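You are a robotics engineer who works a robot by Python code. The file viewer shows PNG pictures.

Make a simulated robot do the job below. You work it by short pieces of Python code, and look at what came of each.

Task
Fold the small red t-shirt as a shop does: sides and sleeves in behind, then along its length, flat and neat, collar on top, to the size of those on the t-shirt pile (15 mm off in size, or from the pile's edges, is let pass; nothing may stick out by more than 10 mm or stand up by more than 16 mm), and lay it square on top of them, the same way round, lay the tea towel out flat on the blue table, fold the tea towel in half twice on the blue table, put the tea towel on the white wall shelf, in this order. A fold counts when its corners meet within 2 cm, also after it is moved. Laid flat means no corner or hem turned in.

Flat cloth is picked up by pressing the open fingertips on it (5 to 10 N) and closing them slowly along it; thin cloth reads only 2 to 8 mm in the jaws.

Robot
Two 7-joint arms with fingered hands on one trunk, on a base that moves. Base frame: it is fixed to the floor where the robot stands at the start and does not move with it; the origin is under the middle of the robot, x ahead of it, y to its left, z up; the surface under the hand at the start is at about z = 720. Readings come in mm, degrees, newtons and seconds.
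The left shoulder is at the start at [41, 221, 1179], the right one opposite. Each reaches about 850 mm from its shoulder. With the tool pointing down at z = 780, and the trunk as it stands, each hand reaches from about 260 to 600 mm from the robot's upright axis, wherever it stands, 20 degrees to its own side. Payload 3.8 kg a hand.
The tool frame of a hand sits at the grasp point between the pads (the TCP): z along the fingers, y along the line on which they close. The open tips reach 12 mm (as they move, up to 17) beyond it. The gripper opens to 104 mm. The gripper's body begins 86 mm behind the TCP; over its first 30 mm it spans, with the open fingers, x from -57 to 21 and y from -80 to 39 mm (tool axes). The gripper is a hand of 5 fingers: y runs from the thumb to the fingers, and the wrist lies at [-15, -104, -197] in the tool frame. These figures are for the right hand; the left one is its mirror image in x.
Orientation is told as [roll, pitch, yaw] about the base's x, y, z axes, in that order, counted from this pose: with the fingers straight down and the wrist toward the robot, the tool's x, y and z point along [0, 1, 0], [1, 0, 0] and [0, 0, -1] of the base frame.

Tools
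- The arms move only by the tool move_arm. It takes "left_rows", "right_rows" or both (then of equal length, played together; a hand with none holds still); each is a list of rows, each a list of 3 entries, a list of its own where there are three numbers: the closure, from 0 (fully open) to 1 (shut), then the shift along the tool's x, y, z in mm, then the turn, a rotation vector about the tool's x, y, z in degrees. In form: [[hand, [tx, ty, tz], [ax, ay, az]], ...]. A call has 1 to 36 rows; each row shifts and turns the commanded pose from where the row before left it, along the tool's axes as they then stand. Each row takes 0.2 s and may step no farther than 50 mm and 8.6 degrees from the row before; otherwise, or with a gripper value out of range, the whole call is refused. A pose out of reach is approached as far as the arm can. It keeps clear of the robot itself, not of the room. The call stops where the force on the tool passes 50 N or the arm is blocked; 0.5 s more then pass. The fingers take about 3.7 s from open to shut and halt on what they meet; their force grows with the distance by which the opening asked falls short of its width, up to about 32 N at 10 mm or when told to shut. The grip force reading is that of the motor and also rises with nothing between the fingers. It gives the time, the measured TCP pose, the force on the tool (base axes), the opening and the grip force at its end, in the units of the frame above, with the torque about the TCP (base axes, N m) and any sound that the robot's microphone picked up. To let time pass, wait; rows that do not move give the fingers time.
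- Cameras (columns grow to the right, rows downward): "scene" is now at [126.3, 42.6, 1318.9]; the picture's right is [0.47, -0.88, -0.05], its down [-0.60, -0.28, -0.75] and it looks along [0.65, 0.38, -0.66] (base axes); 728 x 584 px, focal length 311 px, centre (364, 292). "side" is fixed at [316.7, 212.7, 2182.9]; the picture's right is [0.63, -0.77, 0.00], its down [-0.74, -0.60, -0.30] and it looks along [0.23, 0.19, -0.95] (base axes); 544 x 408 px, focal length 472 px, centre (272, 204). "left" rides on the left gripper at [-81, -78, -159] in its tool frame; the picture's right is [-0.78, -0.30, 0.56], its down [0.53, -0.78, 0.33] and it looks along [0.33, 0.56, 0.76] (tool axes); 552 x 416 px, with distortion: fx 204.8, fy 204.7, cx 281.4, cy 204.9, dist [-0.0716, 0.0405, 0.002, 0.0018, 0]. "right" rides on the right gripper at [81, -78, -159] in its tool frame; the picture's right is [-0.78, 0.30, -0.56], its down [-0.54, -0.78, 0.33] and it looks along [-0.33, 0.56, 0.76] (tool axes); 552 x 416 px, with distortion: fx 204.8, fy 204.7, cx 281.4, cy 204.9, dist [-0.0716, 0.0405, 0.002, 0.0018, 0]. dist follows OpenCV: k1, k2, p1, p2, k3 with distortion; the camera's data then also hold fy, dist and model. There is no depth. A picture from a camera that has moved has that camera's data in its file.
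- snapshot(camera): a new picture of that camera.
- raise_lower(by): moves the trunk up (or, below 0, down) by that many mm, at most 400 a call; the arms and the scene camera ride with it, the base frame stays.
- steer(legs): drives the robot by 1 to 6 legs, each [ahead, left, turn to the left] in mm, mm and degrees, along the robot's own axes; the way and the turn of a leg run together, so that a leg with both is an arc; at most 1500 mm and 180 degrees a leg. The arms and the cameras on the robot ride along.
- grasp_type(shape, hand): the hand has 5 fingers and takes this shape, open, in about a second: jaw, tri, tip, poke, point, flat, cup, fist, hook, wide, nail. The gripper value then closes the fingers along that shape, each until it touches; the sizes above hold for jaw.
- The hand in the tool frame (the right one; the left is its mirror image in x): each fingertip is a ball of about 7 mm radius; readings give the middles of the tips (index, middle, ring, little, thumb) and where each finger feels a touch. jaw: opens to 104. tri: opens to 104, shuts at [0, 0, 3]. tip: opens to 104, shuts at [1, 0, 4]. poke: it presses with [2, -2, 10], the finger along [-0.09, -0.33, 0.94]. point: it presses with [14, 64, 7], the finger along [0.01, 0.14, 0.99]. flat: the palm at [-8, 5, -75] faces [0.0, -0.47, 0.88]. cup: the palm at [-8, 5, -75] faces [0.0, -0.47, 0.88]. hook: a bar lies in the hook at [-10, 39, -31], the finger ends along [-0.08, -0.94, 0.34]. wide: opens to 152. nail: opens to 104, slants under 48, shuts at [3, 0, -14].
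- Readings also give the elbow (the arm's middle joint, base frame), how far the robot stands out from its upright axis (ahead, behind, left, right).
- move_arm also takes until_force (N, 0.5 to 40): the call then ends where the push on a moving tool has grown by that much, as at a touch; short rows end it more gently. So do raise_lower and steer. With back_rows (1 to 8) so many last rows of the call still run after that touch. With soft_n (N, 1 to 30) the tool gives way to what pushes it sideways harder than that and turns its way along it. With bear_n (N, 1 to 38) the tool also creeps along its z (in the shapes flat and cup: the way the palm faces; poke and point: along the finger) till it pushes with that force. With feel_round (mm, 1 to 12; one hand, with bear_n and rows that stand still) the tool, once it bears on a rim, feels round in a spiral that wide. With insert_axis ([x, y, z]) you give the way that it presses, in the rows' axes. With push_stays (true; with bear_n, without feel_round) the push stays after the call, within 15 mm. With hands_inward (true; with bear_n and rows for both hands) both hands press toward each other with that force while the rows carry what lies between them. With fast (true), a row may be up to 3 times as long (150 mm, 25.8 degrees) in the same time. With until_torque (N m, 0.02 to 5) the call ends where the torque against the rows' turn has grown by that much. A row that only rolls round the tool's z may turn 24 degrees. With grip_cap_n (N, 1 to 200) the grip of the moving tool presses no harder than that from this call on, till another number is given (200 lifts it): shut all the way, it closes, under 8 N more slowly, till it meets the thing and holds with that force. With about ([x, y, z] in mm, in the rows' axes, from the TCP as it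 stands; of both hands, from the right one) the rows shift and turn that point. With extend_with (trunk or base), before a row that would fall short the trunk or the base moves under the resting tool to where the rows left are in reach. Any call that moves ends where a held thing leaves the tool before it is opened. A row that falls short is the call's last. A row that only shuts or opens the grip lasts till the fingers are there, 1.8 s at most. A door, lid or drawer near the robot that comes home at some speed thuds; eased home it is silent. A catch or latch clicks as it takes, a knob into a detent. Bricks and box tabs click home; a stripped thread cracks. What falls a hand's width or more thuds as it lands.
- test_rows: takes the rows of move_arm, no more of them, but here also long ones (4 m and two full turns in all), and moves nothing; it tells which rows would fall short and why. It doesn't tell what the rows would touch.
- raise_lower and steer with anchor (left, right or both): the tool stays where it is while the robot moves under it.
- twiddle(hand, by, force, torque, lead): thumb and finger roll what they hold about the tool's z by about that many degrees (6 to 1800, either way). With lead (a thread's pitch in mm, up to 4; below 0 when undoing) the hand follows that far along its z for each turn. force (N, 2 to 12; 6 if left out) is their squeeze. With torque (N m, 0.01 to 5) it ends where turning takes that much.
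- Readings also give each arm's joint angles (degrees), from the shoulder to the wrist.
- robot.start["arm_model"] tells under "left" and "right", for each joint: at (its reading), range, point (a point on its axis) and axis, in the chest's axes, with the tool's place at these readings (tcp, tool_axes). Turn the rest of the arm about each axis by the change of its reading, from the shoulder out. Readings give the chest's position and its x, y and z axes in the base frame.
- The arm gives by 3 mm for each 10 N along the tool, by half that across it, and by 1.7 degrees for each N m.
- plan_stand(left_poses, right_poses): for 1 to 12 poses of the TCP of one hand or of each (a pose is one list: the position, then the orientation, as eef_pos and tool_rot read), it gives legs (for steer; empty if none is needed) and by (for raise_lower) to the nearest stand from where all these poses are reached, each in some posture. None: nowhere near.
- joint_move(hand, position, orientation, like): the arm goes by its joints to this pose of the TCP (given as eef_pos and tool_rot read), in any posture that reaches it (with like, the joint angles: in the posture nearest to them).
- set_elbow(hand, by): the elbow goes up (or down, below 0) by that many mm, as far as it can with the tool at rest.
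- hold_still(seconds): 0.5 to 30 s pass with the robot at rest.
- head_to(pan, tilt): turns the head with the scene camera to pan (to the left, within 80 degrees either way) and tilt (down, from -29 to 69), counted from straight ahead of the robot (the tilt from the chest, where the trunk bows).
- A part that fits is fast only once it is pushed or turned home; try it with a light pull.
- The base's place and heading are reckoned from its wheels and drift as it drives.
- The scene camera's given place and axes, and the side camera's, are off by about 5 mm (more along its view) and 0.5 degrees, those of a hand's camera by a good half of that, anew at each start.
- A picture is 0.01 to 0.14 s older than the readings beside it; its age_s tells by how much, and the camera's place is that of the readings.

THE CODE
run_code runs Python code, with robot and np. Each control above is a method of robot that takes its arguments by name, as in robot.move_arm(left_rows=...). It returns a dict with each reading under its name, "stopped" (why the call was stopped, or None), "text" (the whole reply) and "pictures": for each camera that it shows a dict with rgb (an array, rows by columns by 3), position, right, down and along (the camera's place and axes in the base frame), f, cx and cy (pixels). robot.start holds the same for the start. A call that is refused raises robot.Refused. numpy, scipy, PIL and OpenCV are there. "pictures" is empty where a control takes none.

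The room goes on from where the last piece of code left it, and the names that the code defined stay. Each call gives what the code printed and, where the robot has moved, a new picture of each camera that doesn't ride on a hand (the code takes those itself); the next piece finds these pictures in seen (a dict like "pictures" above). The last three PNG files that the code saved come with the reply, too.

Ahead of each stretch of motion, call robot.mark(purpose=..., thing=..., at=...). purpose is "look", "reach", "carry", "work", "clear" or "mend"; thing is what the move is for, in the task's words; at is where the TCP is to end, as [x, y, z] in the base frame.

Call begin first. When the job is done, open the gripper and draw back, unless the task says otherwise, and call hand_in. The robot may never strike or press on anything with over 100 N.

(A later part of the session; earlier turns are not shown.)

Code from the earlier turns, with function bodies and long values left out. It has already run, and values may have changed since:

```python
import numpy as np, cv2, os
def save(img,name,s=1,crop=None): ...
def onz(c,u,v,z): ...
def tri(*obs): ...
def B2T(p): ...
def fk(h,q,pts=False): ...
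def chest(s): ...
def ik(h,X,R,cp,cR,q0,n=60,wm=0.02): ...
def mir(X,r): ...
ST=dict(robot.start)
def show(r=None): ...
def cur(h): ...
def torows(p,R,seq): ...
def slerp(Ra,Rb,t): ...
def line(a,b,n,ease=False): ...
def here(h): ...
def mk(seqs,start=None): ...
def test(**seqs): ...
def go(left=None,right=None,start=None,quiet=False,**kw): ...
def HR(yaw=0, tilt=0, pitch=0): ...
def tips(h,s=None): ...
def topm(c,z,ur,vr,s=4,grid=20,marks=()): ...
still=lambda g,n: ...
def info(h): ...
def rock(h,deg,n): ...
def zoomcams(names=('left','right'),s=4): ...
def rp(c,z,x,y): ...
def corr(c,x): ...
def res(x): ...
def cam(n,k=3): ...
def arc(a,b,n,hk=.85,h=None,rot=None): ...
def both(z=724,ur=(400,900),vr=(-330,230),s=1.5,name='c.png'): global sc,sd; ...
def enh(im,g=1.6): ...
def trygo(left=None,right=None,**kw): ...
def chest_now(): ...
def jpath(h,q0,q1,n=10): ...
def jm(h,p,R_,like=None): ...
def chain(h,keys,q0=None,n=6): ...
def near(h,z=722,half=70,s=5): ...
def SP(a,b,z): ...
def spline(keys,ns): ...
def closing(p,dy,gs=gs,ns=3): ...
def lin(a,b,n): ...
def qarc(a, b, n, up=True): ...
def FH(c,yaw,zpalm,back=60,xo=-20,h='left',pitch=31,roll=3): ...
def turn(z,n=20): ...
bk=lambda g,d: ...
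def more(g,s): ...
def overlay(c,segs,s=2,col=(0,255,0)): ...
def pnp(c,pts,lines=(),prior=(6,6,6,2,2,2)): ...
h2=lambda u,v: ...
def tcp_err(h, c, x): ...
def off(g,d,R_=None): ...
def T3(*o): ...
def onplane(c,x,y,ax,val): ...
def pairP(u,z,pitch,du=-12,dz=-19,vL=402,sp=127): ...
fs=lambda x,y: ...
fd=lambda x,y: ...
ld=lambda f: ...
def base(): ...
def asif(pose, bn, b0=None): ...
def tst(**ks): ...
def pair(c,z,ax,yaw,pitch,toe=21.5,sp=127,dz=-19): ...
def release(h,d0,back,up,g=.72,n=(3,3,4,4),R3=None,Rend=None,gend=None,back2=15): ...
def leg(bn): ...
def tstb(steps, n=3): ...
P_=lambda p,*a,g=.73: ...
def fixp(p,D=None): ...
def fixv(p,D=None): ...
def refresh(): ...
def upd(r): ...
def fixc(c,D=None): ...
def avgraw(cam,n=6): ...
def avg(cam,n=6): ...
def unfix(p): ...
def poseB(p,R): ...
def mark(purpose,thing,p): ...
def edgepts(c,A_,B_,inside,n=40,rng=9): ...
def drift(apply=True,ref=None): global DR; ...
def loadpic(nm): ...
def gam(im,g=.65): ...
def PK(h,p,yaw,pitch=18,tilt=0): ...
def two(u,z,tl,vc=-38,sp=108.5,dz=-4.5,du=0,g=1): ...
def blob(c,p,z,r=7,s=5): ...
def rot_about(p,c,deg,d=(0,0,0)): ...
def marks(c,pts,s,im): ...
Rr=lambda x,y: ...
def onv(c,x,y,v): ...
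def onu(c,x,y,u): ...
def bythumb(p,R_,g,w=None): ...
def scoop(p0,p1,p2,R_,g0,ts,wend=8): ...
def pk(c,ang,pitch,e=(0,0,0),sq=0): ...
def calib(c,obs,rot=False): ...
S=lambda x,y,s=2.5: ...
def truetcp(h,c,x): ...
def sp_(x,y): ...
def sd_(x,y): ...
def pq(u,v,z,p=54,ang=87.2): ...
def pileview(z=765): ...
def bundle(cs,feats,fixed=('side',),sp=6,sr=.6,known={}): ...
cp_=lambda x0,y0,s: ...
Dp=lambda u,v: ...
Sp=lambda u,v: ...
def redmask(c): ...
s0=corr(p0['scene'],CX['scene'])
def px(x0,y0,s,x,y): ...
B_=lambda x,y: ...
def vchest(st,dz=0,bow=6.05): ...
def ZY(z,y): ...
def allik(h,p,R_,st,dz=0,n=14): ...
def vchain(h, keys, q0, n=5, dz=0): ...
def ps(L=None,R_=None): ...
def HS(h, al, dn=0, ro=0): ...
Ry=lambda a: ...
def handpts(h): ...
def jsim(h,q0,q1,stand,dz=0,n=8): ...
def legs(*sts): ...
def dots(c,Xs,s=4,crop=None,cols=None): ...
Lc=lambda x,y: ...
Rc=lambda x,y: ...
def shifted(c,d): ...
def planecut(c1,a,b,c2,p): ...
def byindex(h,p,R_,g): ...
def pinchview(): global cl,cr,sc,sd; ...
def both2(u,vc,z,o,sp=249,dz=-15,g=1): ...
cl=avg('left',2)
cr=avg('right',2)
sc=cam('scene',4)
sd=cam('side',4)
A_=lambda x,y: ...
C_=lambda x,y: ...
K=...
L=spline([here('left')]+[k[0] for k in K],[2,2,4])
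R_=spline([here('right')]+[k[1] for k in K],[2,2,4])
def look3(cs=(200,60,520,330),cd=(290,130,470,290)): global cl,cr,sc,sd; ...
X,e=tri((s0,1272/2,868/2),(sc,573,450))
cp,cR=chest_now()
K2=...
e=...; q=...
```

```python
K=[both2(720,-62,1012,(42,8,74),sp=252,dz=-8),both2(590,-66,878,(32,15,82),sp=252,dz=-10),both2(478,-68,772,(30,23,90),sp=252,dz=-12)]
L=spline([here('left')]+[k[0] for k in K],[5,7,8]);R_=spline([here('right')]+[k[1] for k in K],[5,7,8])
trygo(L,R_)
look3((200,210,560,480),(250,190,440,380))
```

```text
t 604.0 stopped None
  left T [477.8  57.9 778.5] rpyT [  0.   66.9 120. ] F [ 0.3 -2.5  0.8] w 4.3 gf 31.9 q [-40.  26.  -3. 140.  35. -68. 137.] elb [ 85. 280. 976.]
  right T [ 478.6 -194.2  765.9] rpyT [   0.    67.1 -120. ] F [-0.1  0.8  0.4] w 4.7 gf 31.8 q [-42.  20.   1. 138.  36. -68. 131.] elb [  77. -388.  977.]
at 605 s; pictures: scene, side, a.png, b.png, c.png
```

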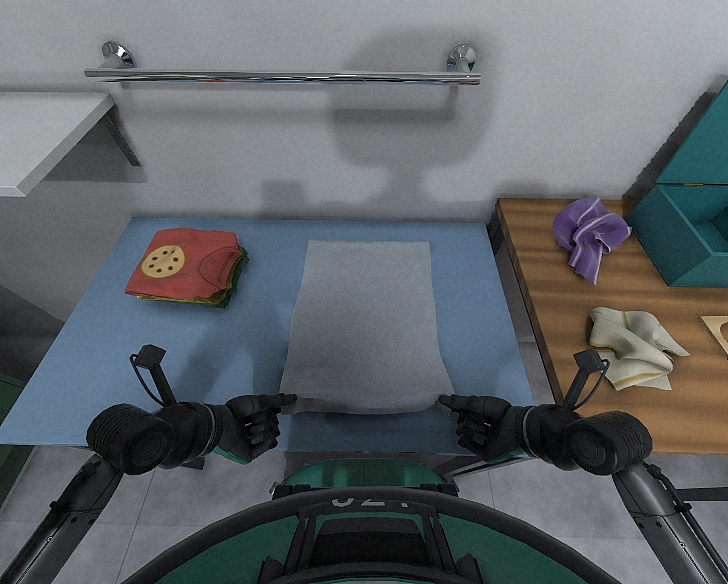

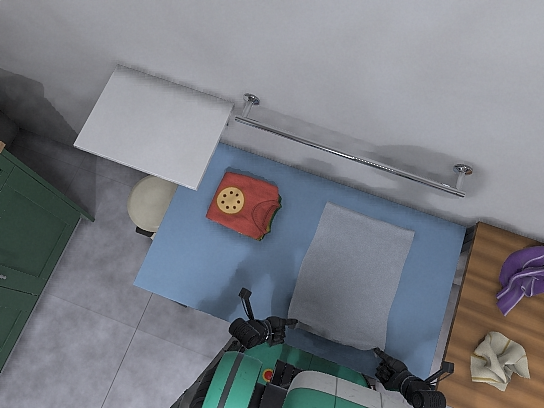

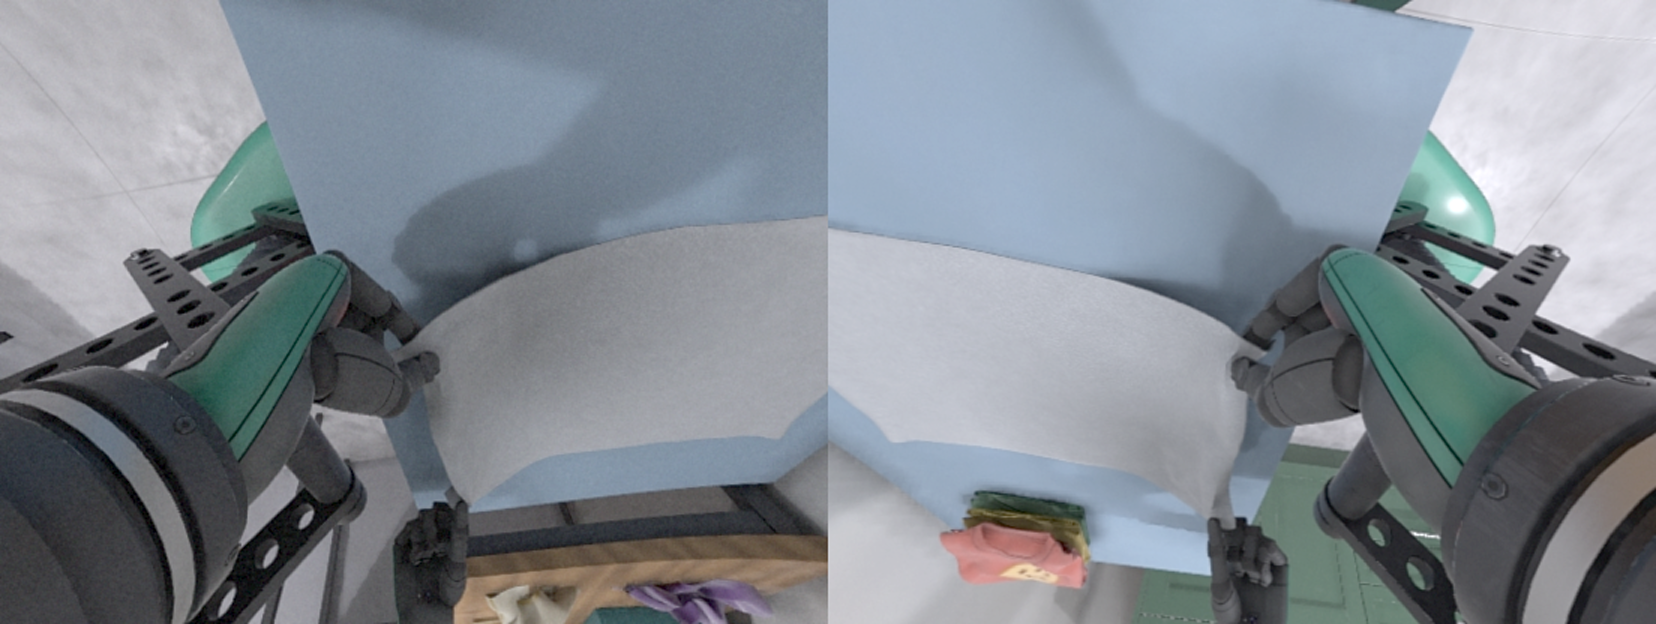

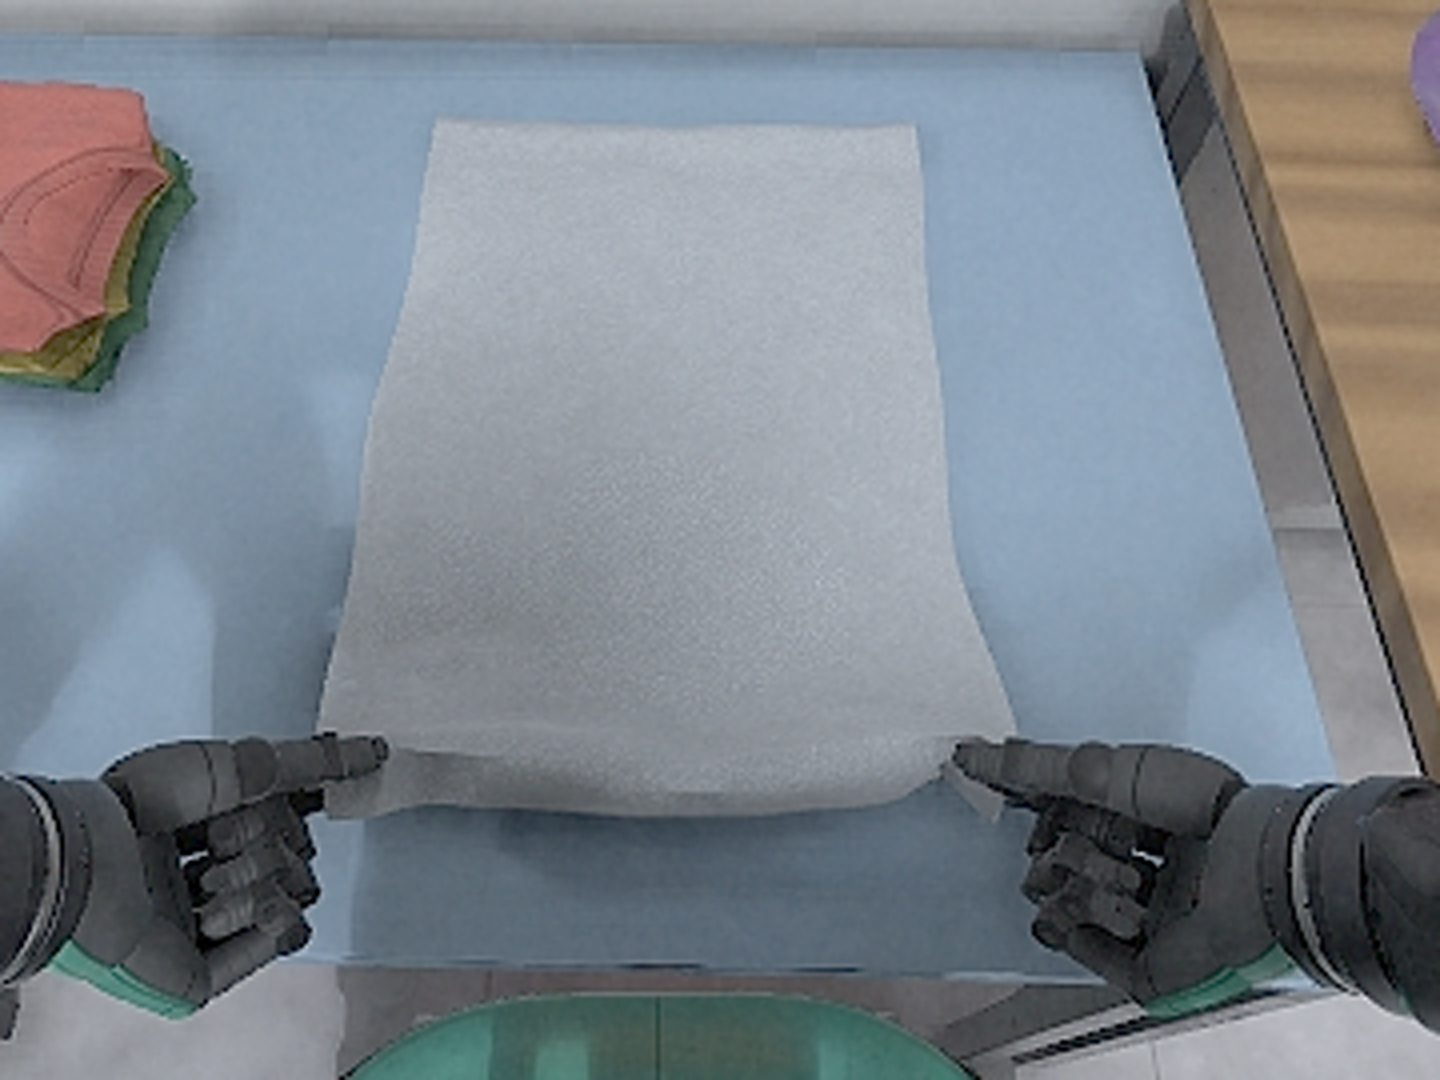

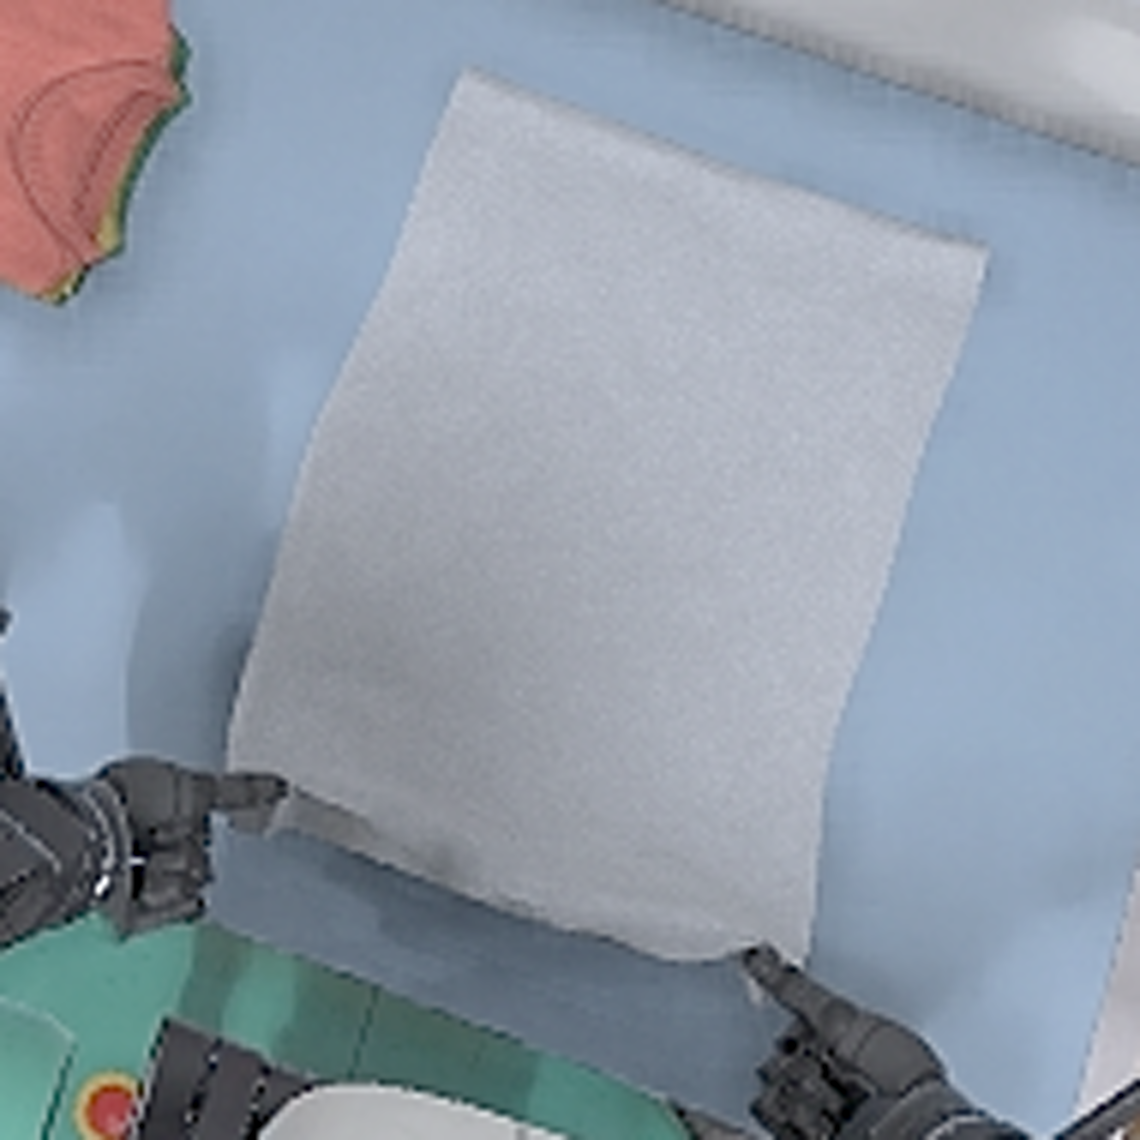

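```python
save(np.hstack([dots(cl,[],6,(240,200,350,360)),dots(cr,[],6,(220,200,330,360))]),'a.png')
A_=lambda x,y:px(200,210,4,x,y)
for p in ((450,805),(560,812),(680,817),(800,812),(900,800)):
    print(p,[B2T(onz(sc,*A_(*p),z)).round() for z in (735,750)],planecut(cl,(428/1.5,400/1.5),(450/1.5,482/1.5),sc,A_(*p)).round(),planecut(cr,(419/1.5,410/1.5),(404/1.5,480/1.5),sc,A_(*p)).round())
print([B2T(onz(sc,*A_(*p),723)).round() for p in ((437,121),(916,126))],[B2T(onz(sd,*px(250,190,6,*p),723)).round() for p in ((465,70),(991,248))])
print(B2T(onz(sd,*px(250,190,6,560,928),745)).round(),B2T(onz(sd,*px(250,190,6,680,960),745)).round(),B2T(onz(sd,*px(250,190,6,400,872),745)).round())
```

```text
(450, 805) [array([471.,  24., 735.]), array([467.,  22., 750.])] [469.  23. 744.] [467.  22. 752.]
(560, 812) [array([468., -23., 735.]), array([465., -24., 750.])] [468. -23. 736.] [467. -24. 742.]
(680, 817) [array([467., -75., 735.]), array([464., -74., 750.])] [468. -75. 730.] [467. -75. 735.]
(800, 812) [array([ 469., -126.,  735.]), array([ 466., -124.,  750.])] [ 470. -126.  734.] [ 468. -126.  739.]
(900, 800) [array([ 475., -170.,  735.]), array([ 471., -167.,  750.])] [ 472. -167.  747.] [ 471. -166.  752.]
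[array([881.,  76., 723.]), array([ 880., -222.,  723.])] [array([883.,  77., 723.]), array([ 882., -219.,  723.])]
[468. -99. 745.] [ 473. -159.  745.] [467. -17. 745.]
at 605 s; pictures: a.png
```

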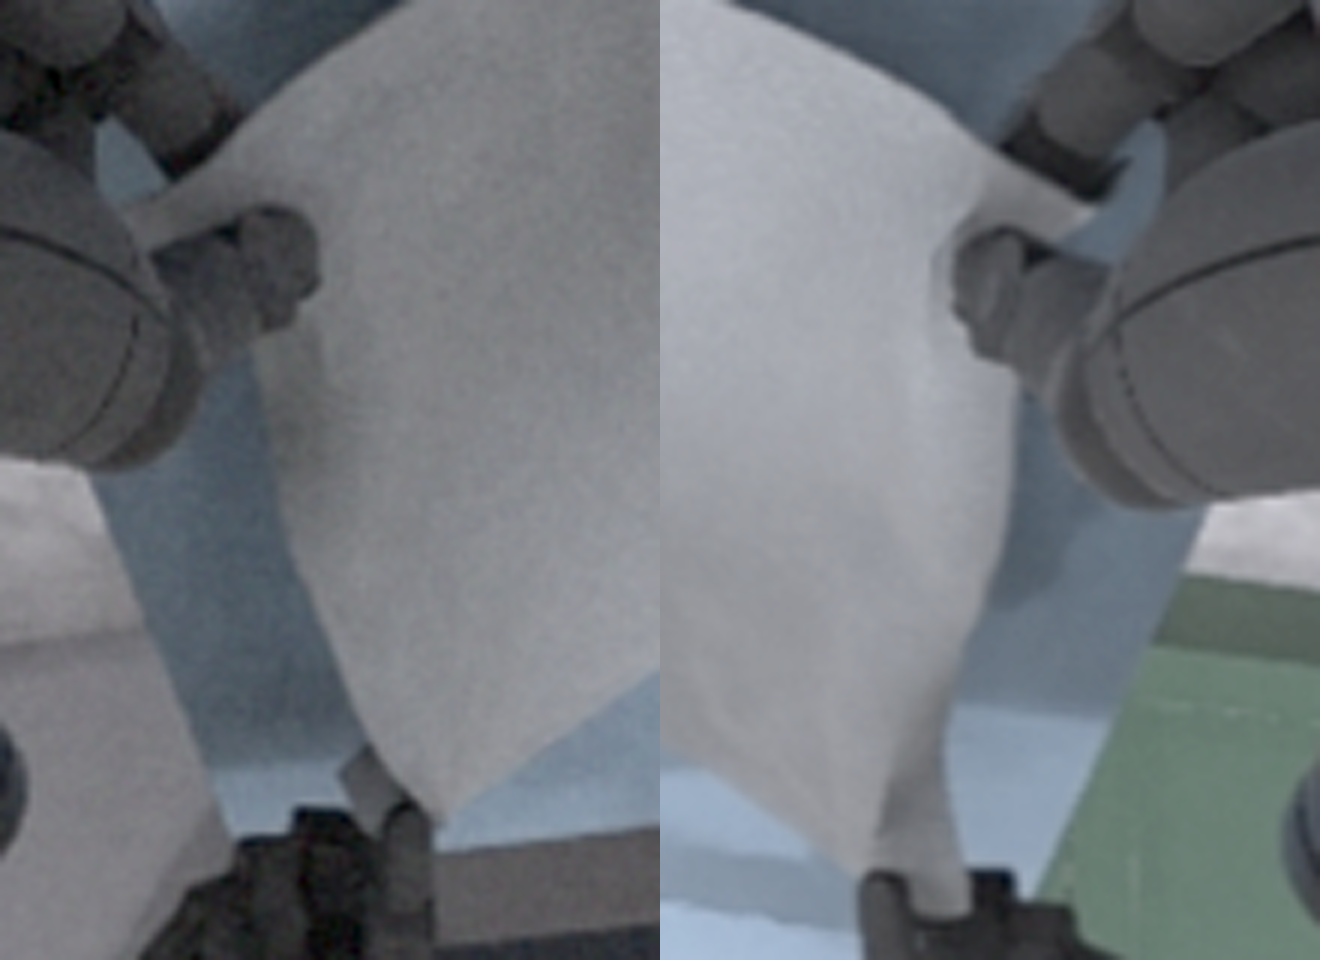

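```python
K=[both2(480,-68,758,(30,26,92),sp=253,dz=-12),both2(489,-68,746,(30,32,95),sp=254,dz=-12)]
L=spline([here('left')]+[k[0] for k in K],[3,4]);R_=spline([here('right')]+[k[1] for k in K],[3,4])
trygo(L,R_,until_force=6)
look3((200,210,560,480),(250,190,440,380));print(ST['left_fingertips'])
```

```text
t 606.6 stopped None
  left T [489.4  59.1 752.5] rpyT [  8.   57.9 129.2] F [ 0.3 -1.7  0.6] w 4.3 gf 32.3 q [-30.  24.  -9. 135.  30. -80. 144.] elb [120. 268. 946.]
  right T [ 491.2 -194.8  740.2] rpyT [  -8.    57.8 -129. ] F [-0.2  0.7  0.2] w 4.7 gf 32.5 q [-32.  20.  -5. 134.  29. -79. 140.] elb [ 115. -383.  947.]
[[-2.2, 7.8, 2.9], [9.2, -1.8, -58.6], [24.9, -4.0, -65.1], [37.2, -5.3, -69.2], [-2.1, -2.3, 0.0]]
at 608 s; pictures: scene, side, a.png, b.png, c.png
```

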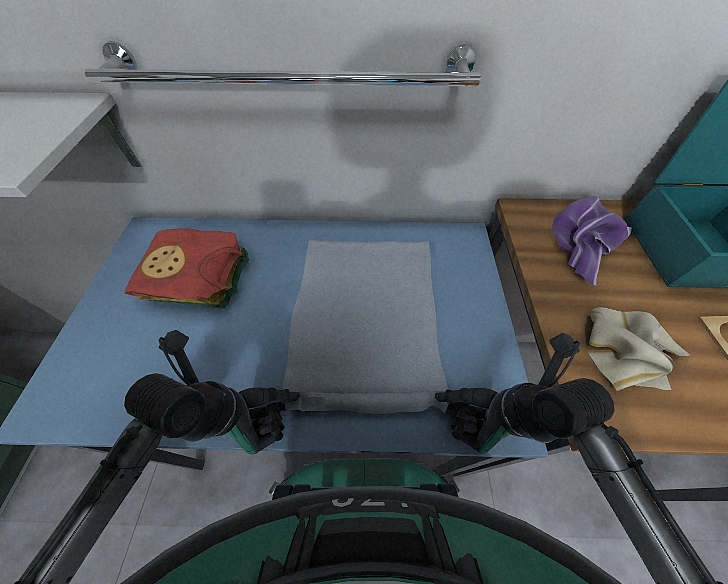

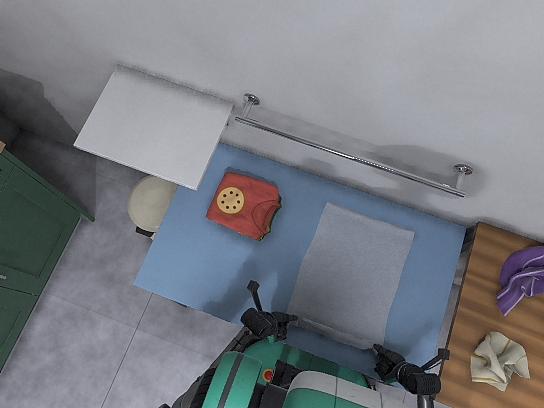

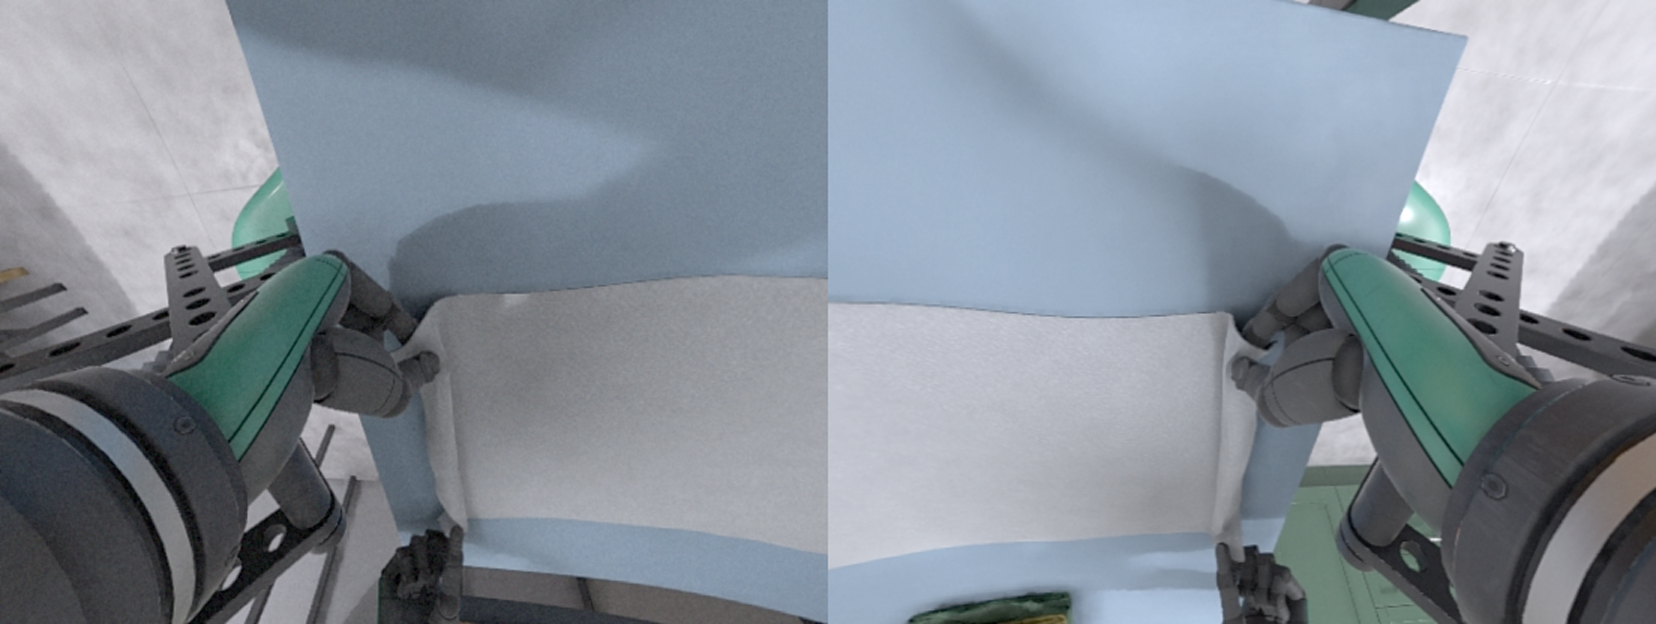

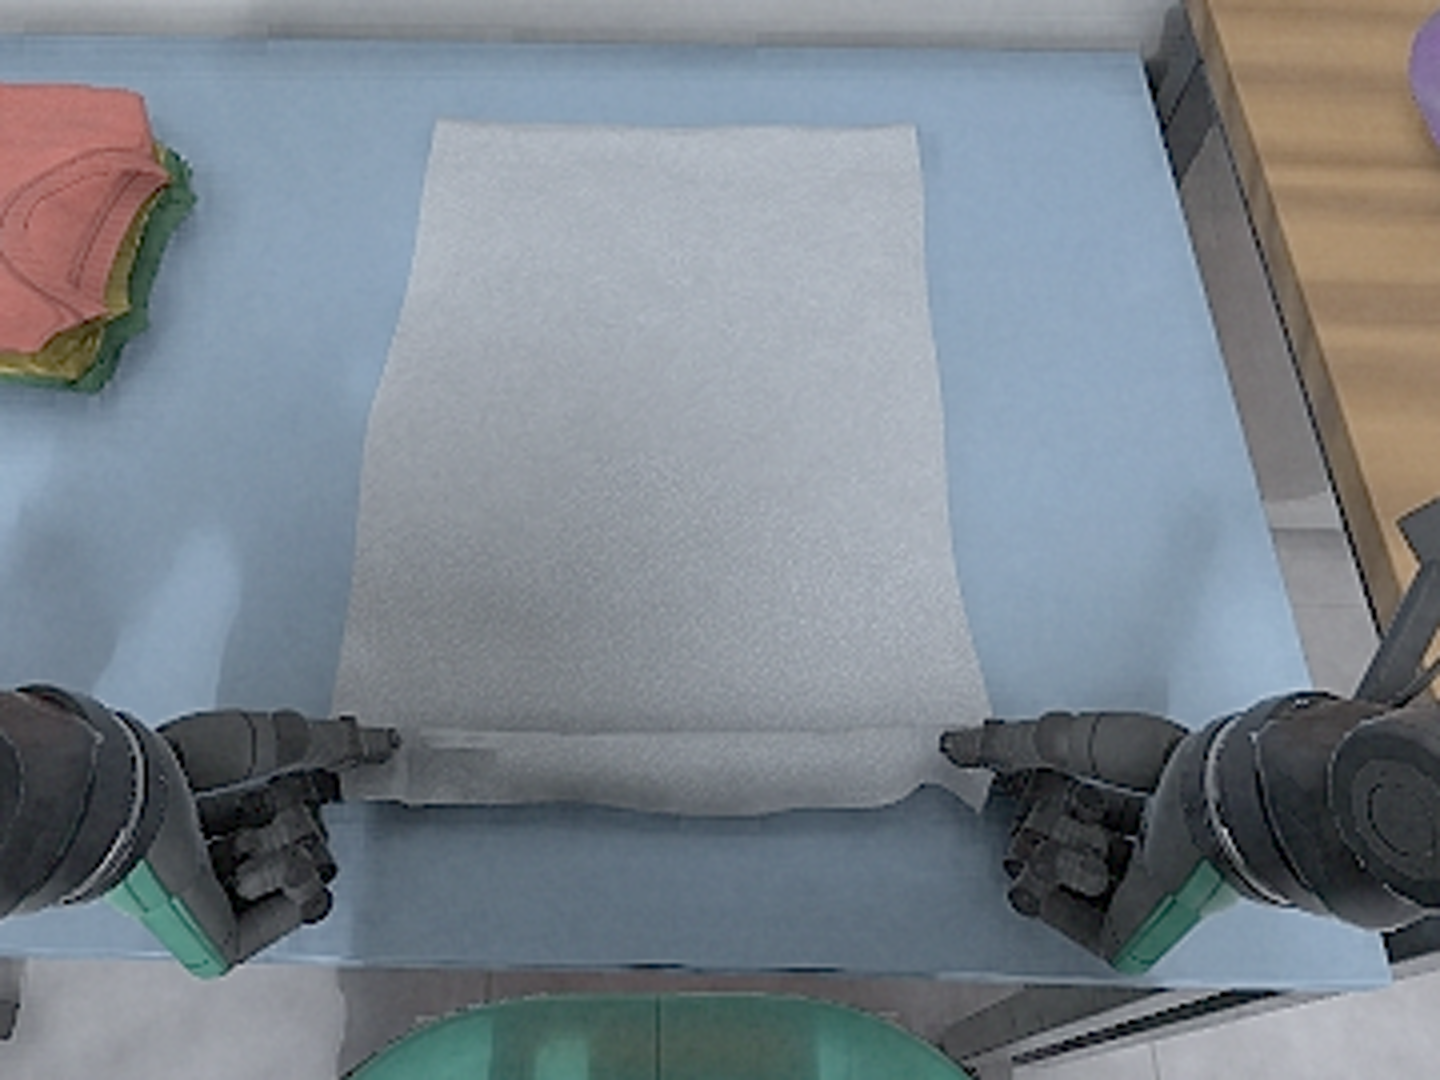

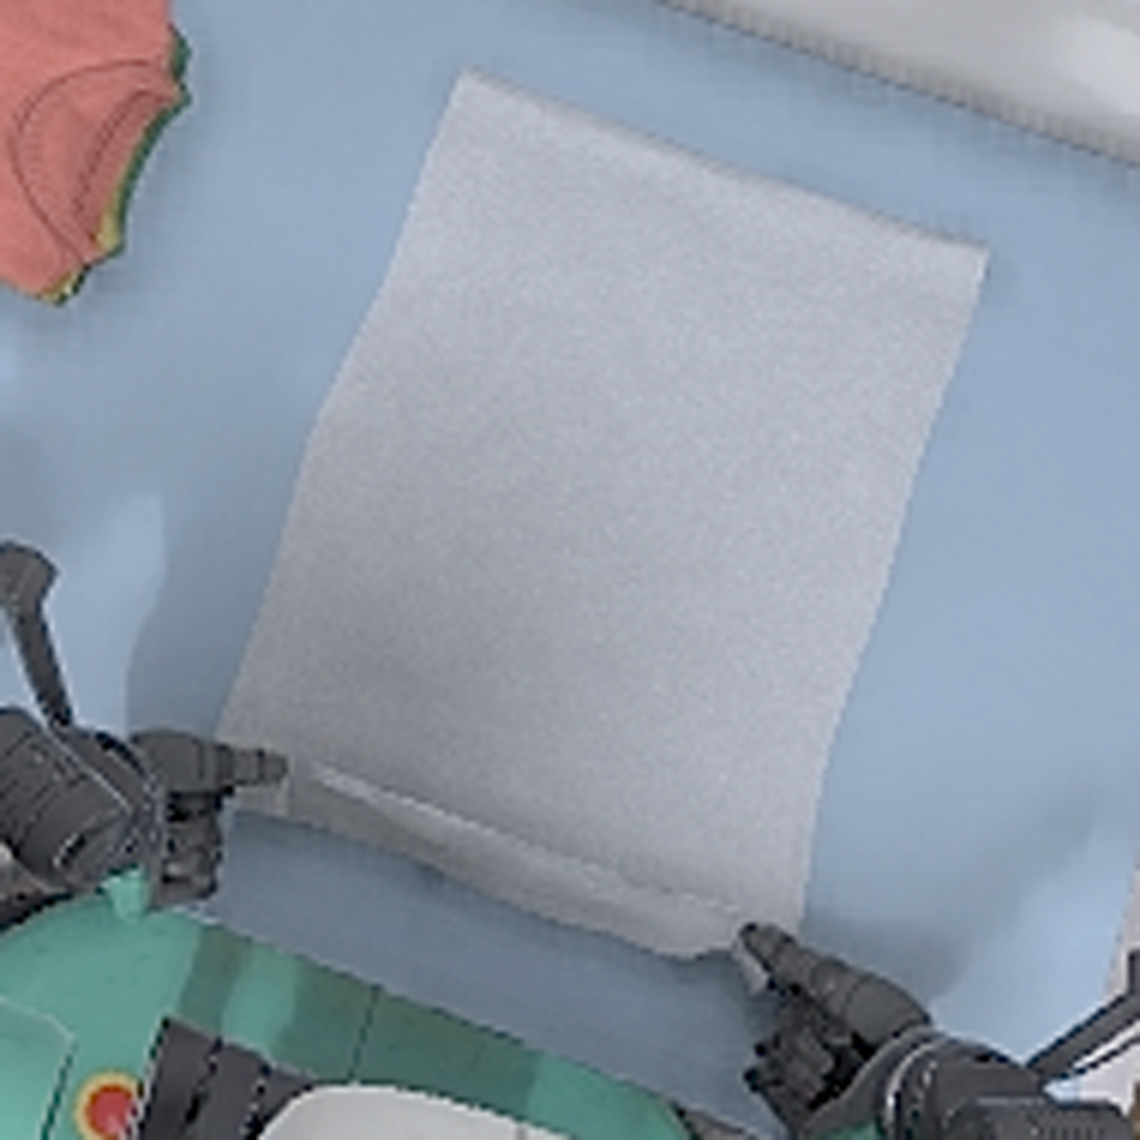

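```python
K=[both2(482,-68,741,(30,36,97),sp=255,dz=-12),both2(458,-68,740,(30,36,97),sp=256,dz=-12)]
L=spline([here('left')]+[k[0] for k in K],[3,5]);R_=spline([here('right')]+[k[1] for k in K],[3,5])
trygo(L,R_,until_force=6)
look3((200,210,560,480),(250,190,440,380))
```

```text
t 611.7 stopped None
  left T [457.7  59.7 746. ] rpyT [  9.9  53.5 132.2] F [ 0.5 -2.1  1. ] w 4.3 gf 31.9 q [-34.  24. -10. 138.  25. -82. 148.] elb [103. 270. 957.]
  right T [ 460.4 -195.6  734.6] rpyT [  -9.9   53.4 -132. ] F [-0.6  0.8  0.3] w 4.7 gf 32.0 q [-36.  19.  -6. 136.  25. -82. 143.] elb [  98. -380.  958.]
at 612 s; pictures: scene, side, a.png, b.png, c.png
```

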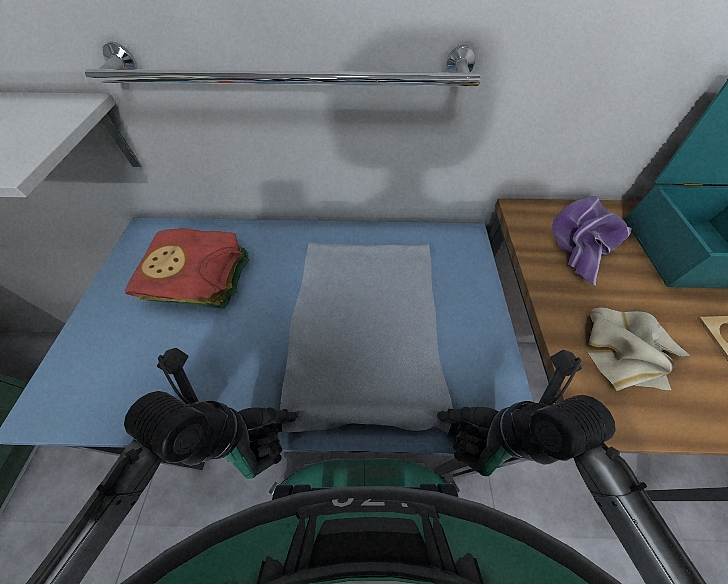

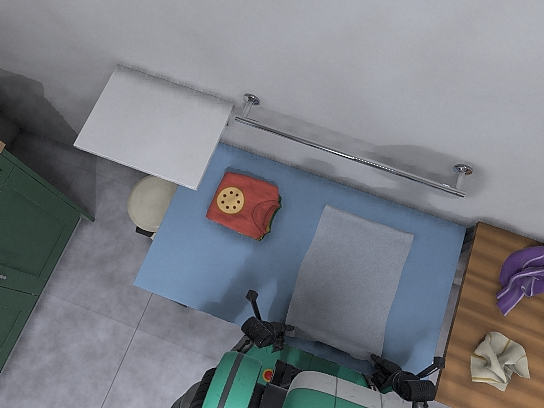

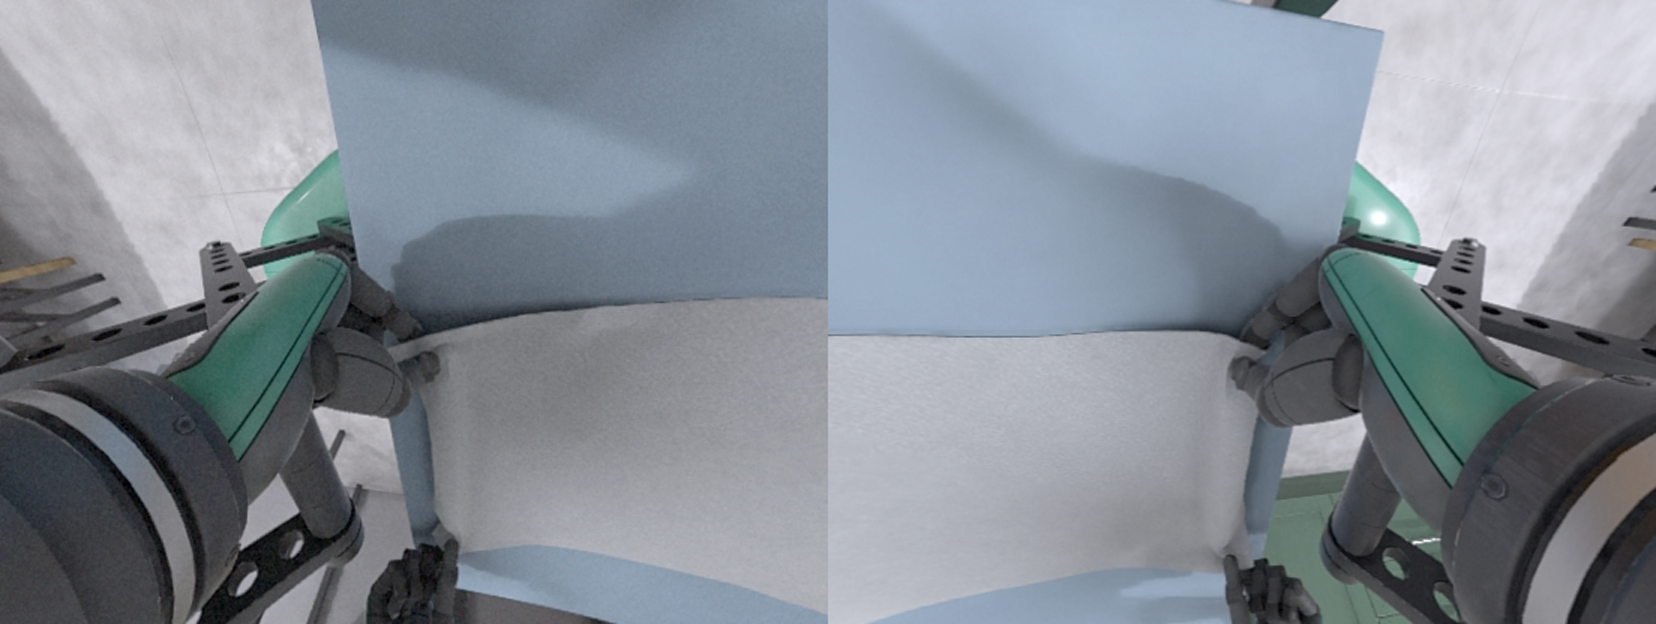

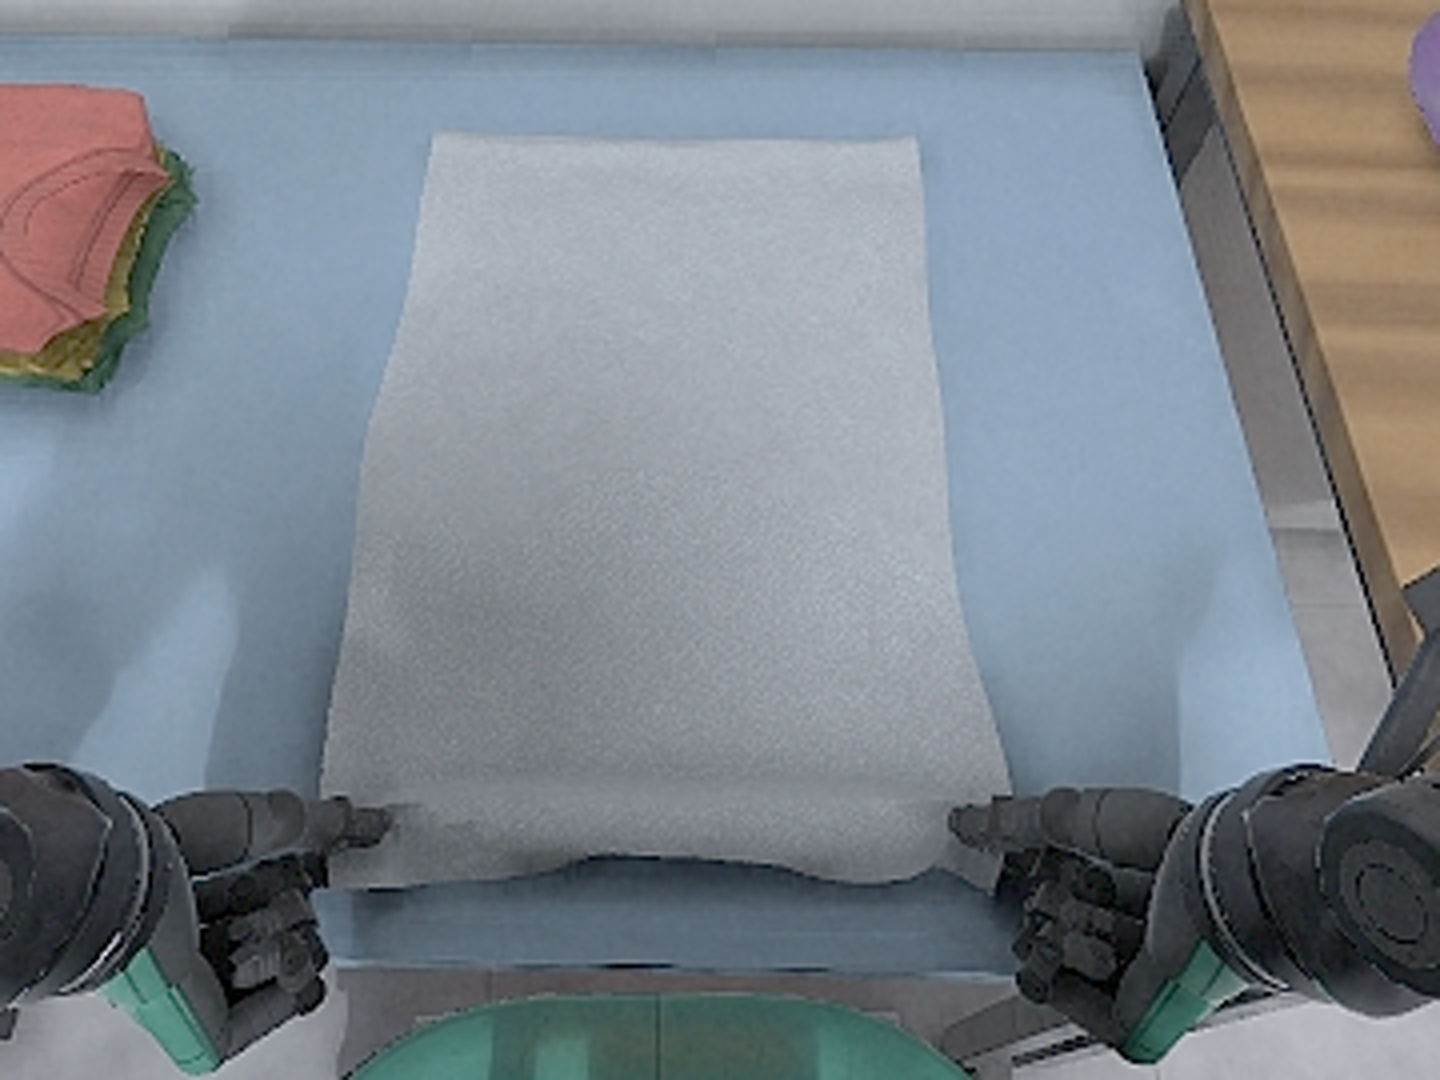

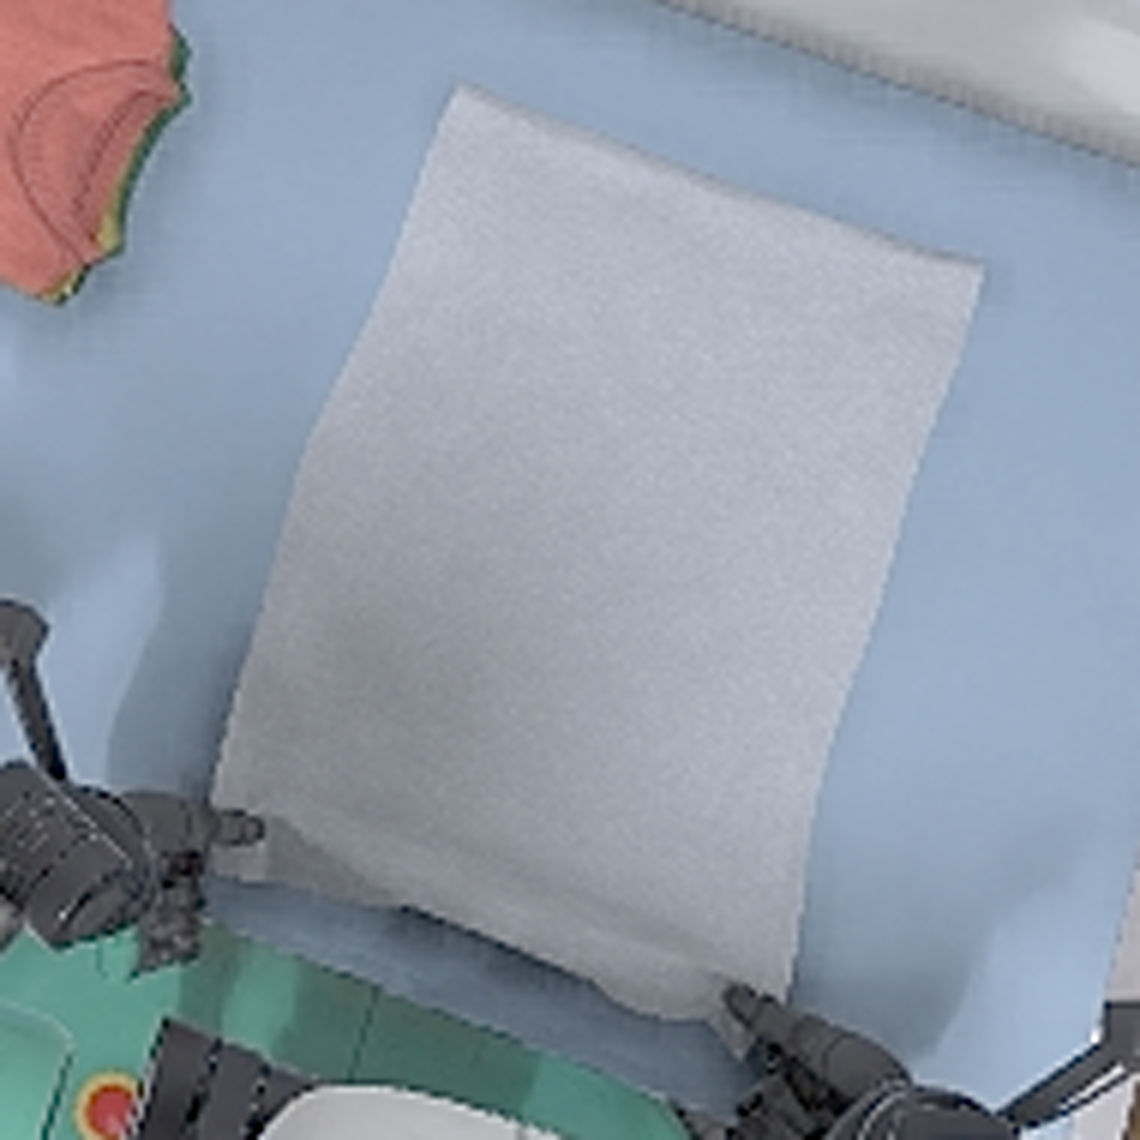

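```python
K=[both2(462,-68,760,(30,30,94),sp=255,dz=-12),both2(435,-68,765,(28,27,92),sp=255,dz=-12),both2(407,-68,755,(26,28,92),sp=255,dz=-12),both2(406,-68,740,(26,30,92),sp=255,dz=-12)]
L=spline([here('left')]+[k[0] for k in K],[3,3,3,3]);R_=spline([here('right')]+[k[1] for k in K],[3,3,3,3])
mark('mend','tea towel',K[-1][1][0])
trygo(L,R_)
look3((200,220,560,490),(250,190,440,380))
```

```text
NOT MOVED: left hand would fall short: row 9, 10, 11, 12 (row 9: the arm would meet the robot's body; short by 3.0 mm and 0.0 degrees; no clear posture reaches the last pose from here; it does with the base -71.0 mm ahead and 71.0 to the left; it does with the tool turned by [6.0, 22.0, -19.0] degrees about the base axes; with extend_with the robot looks for a place from which the rows are in reach)
right hand would fall short: row 9, 10, 11, 12 (row 9: the arm would meet the robot's body; short by 7.0 mm and 1.0 degrees; no clear posture reaches the last pose from here; it does with the base 71.0 mm ahe
at 612 s; pictures: scene, side, a.png, b.png, c.png
```

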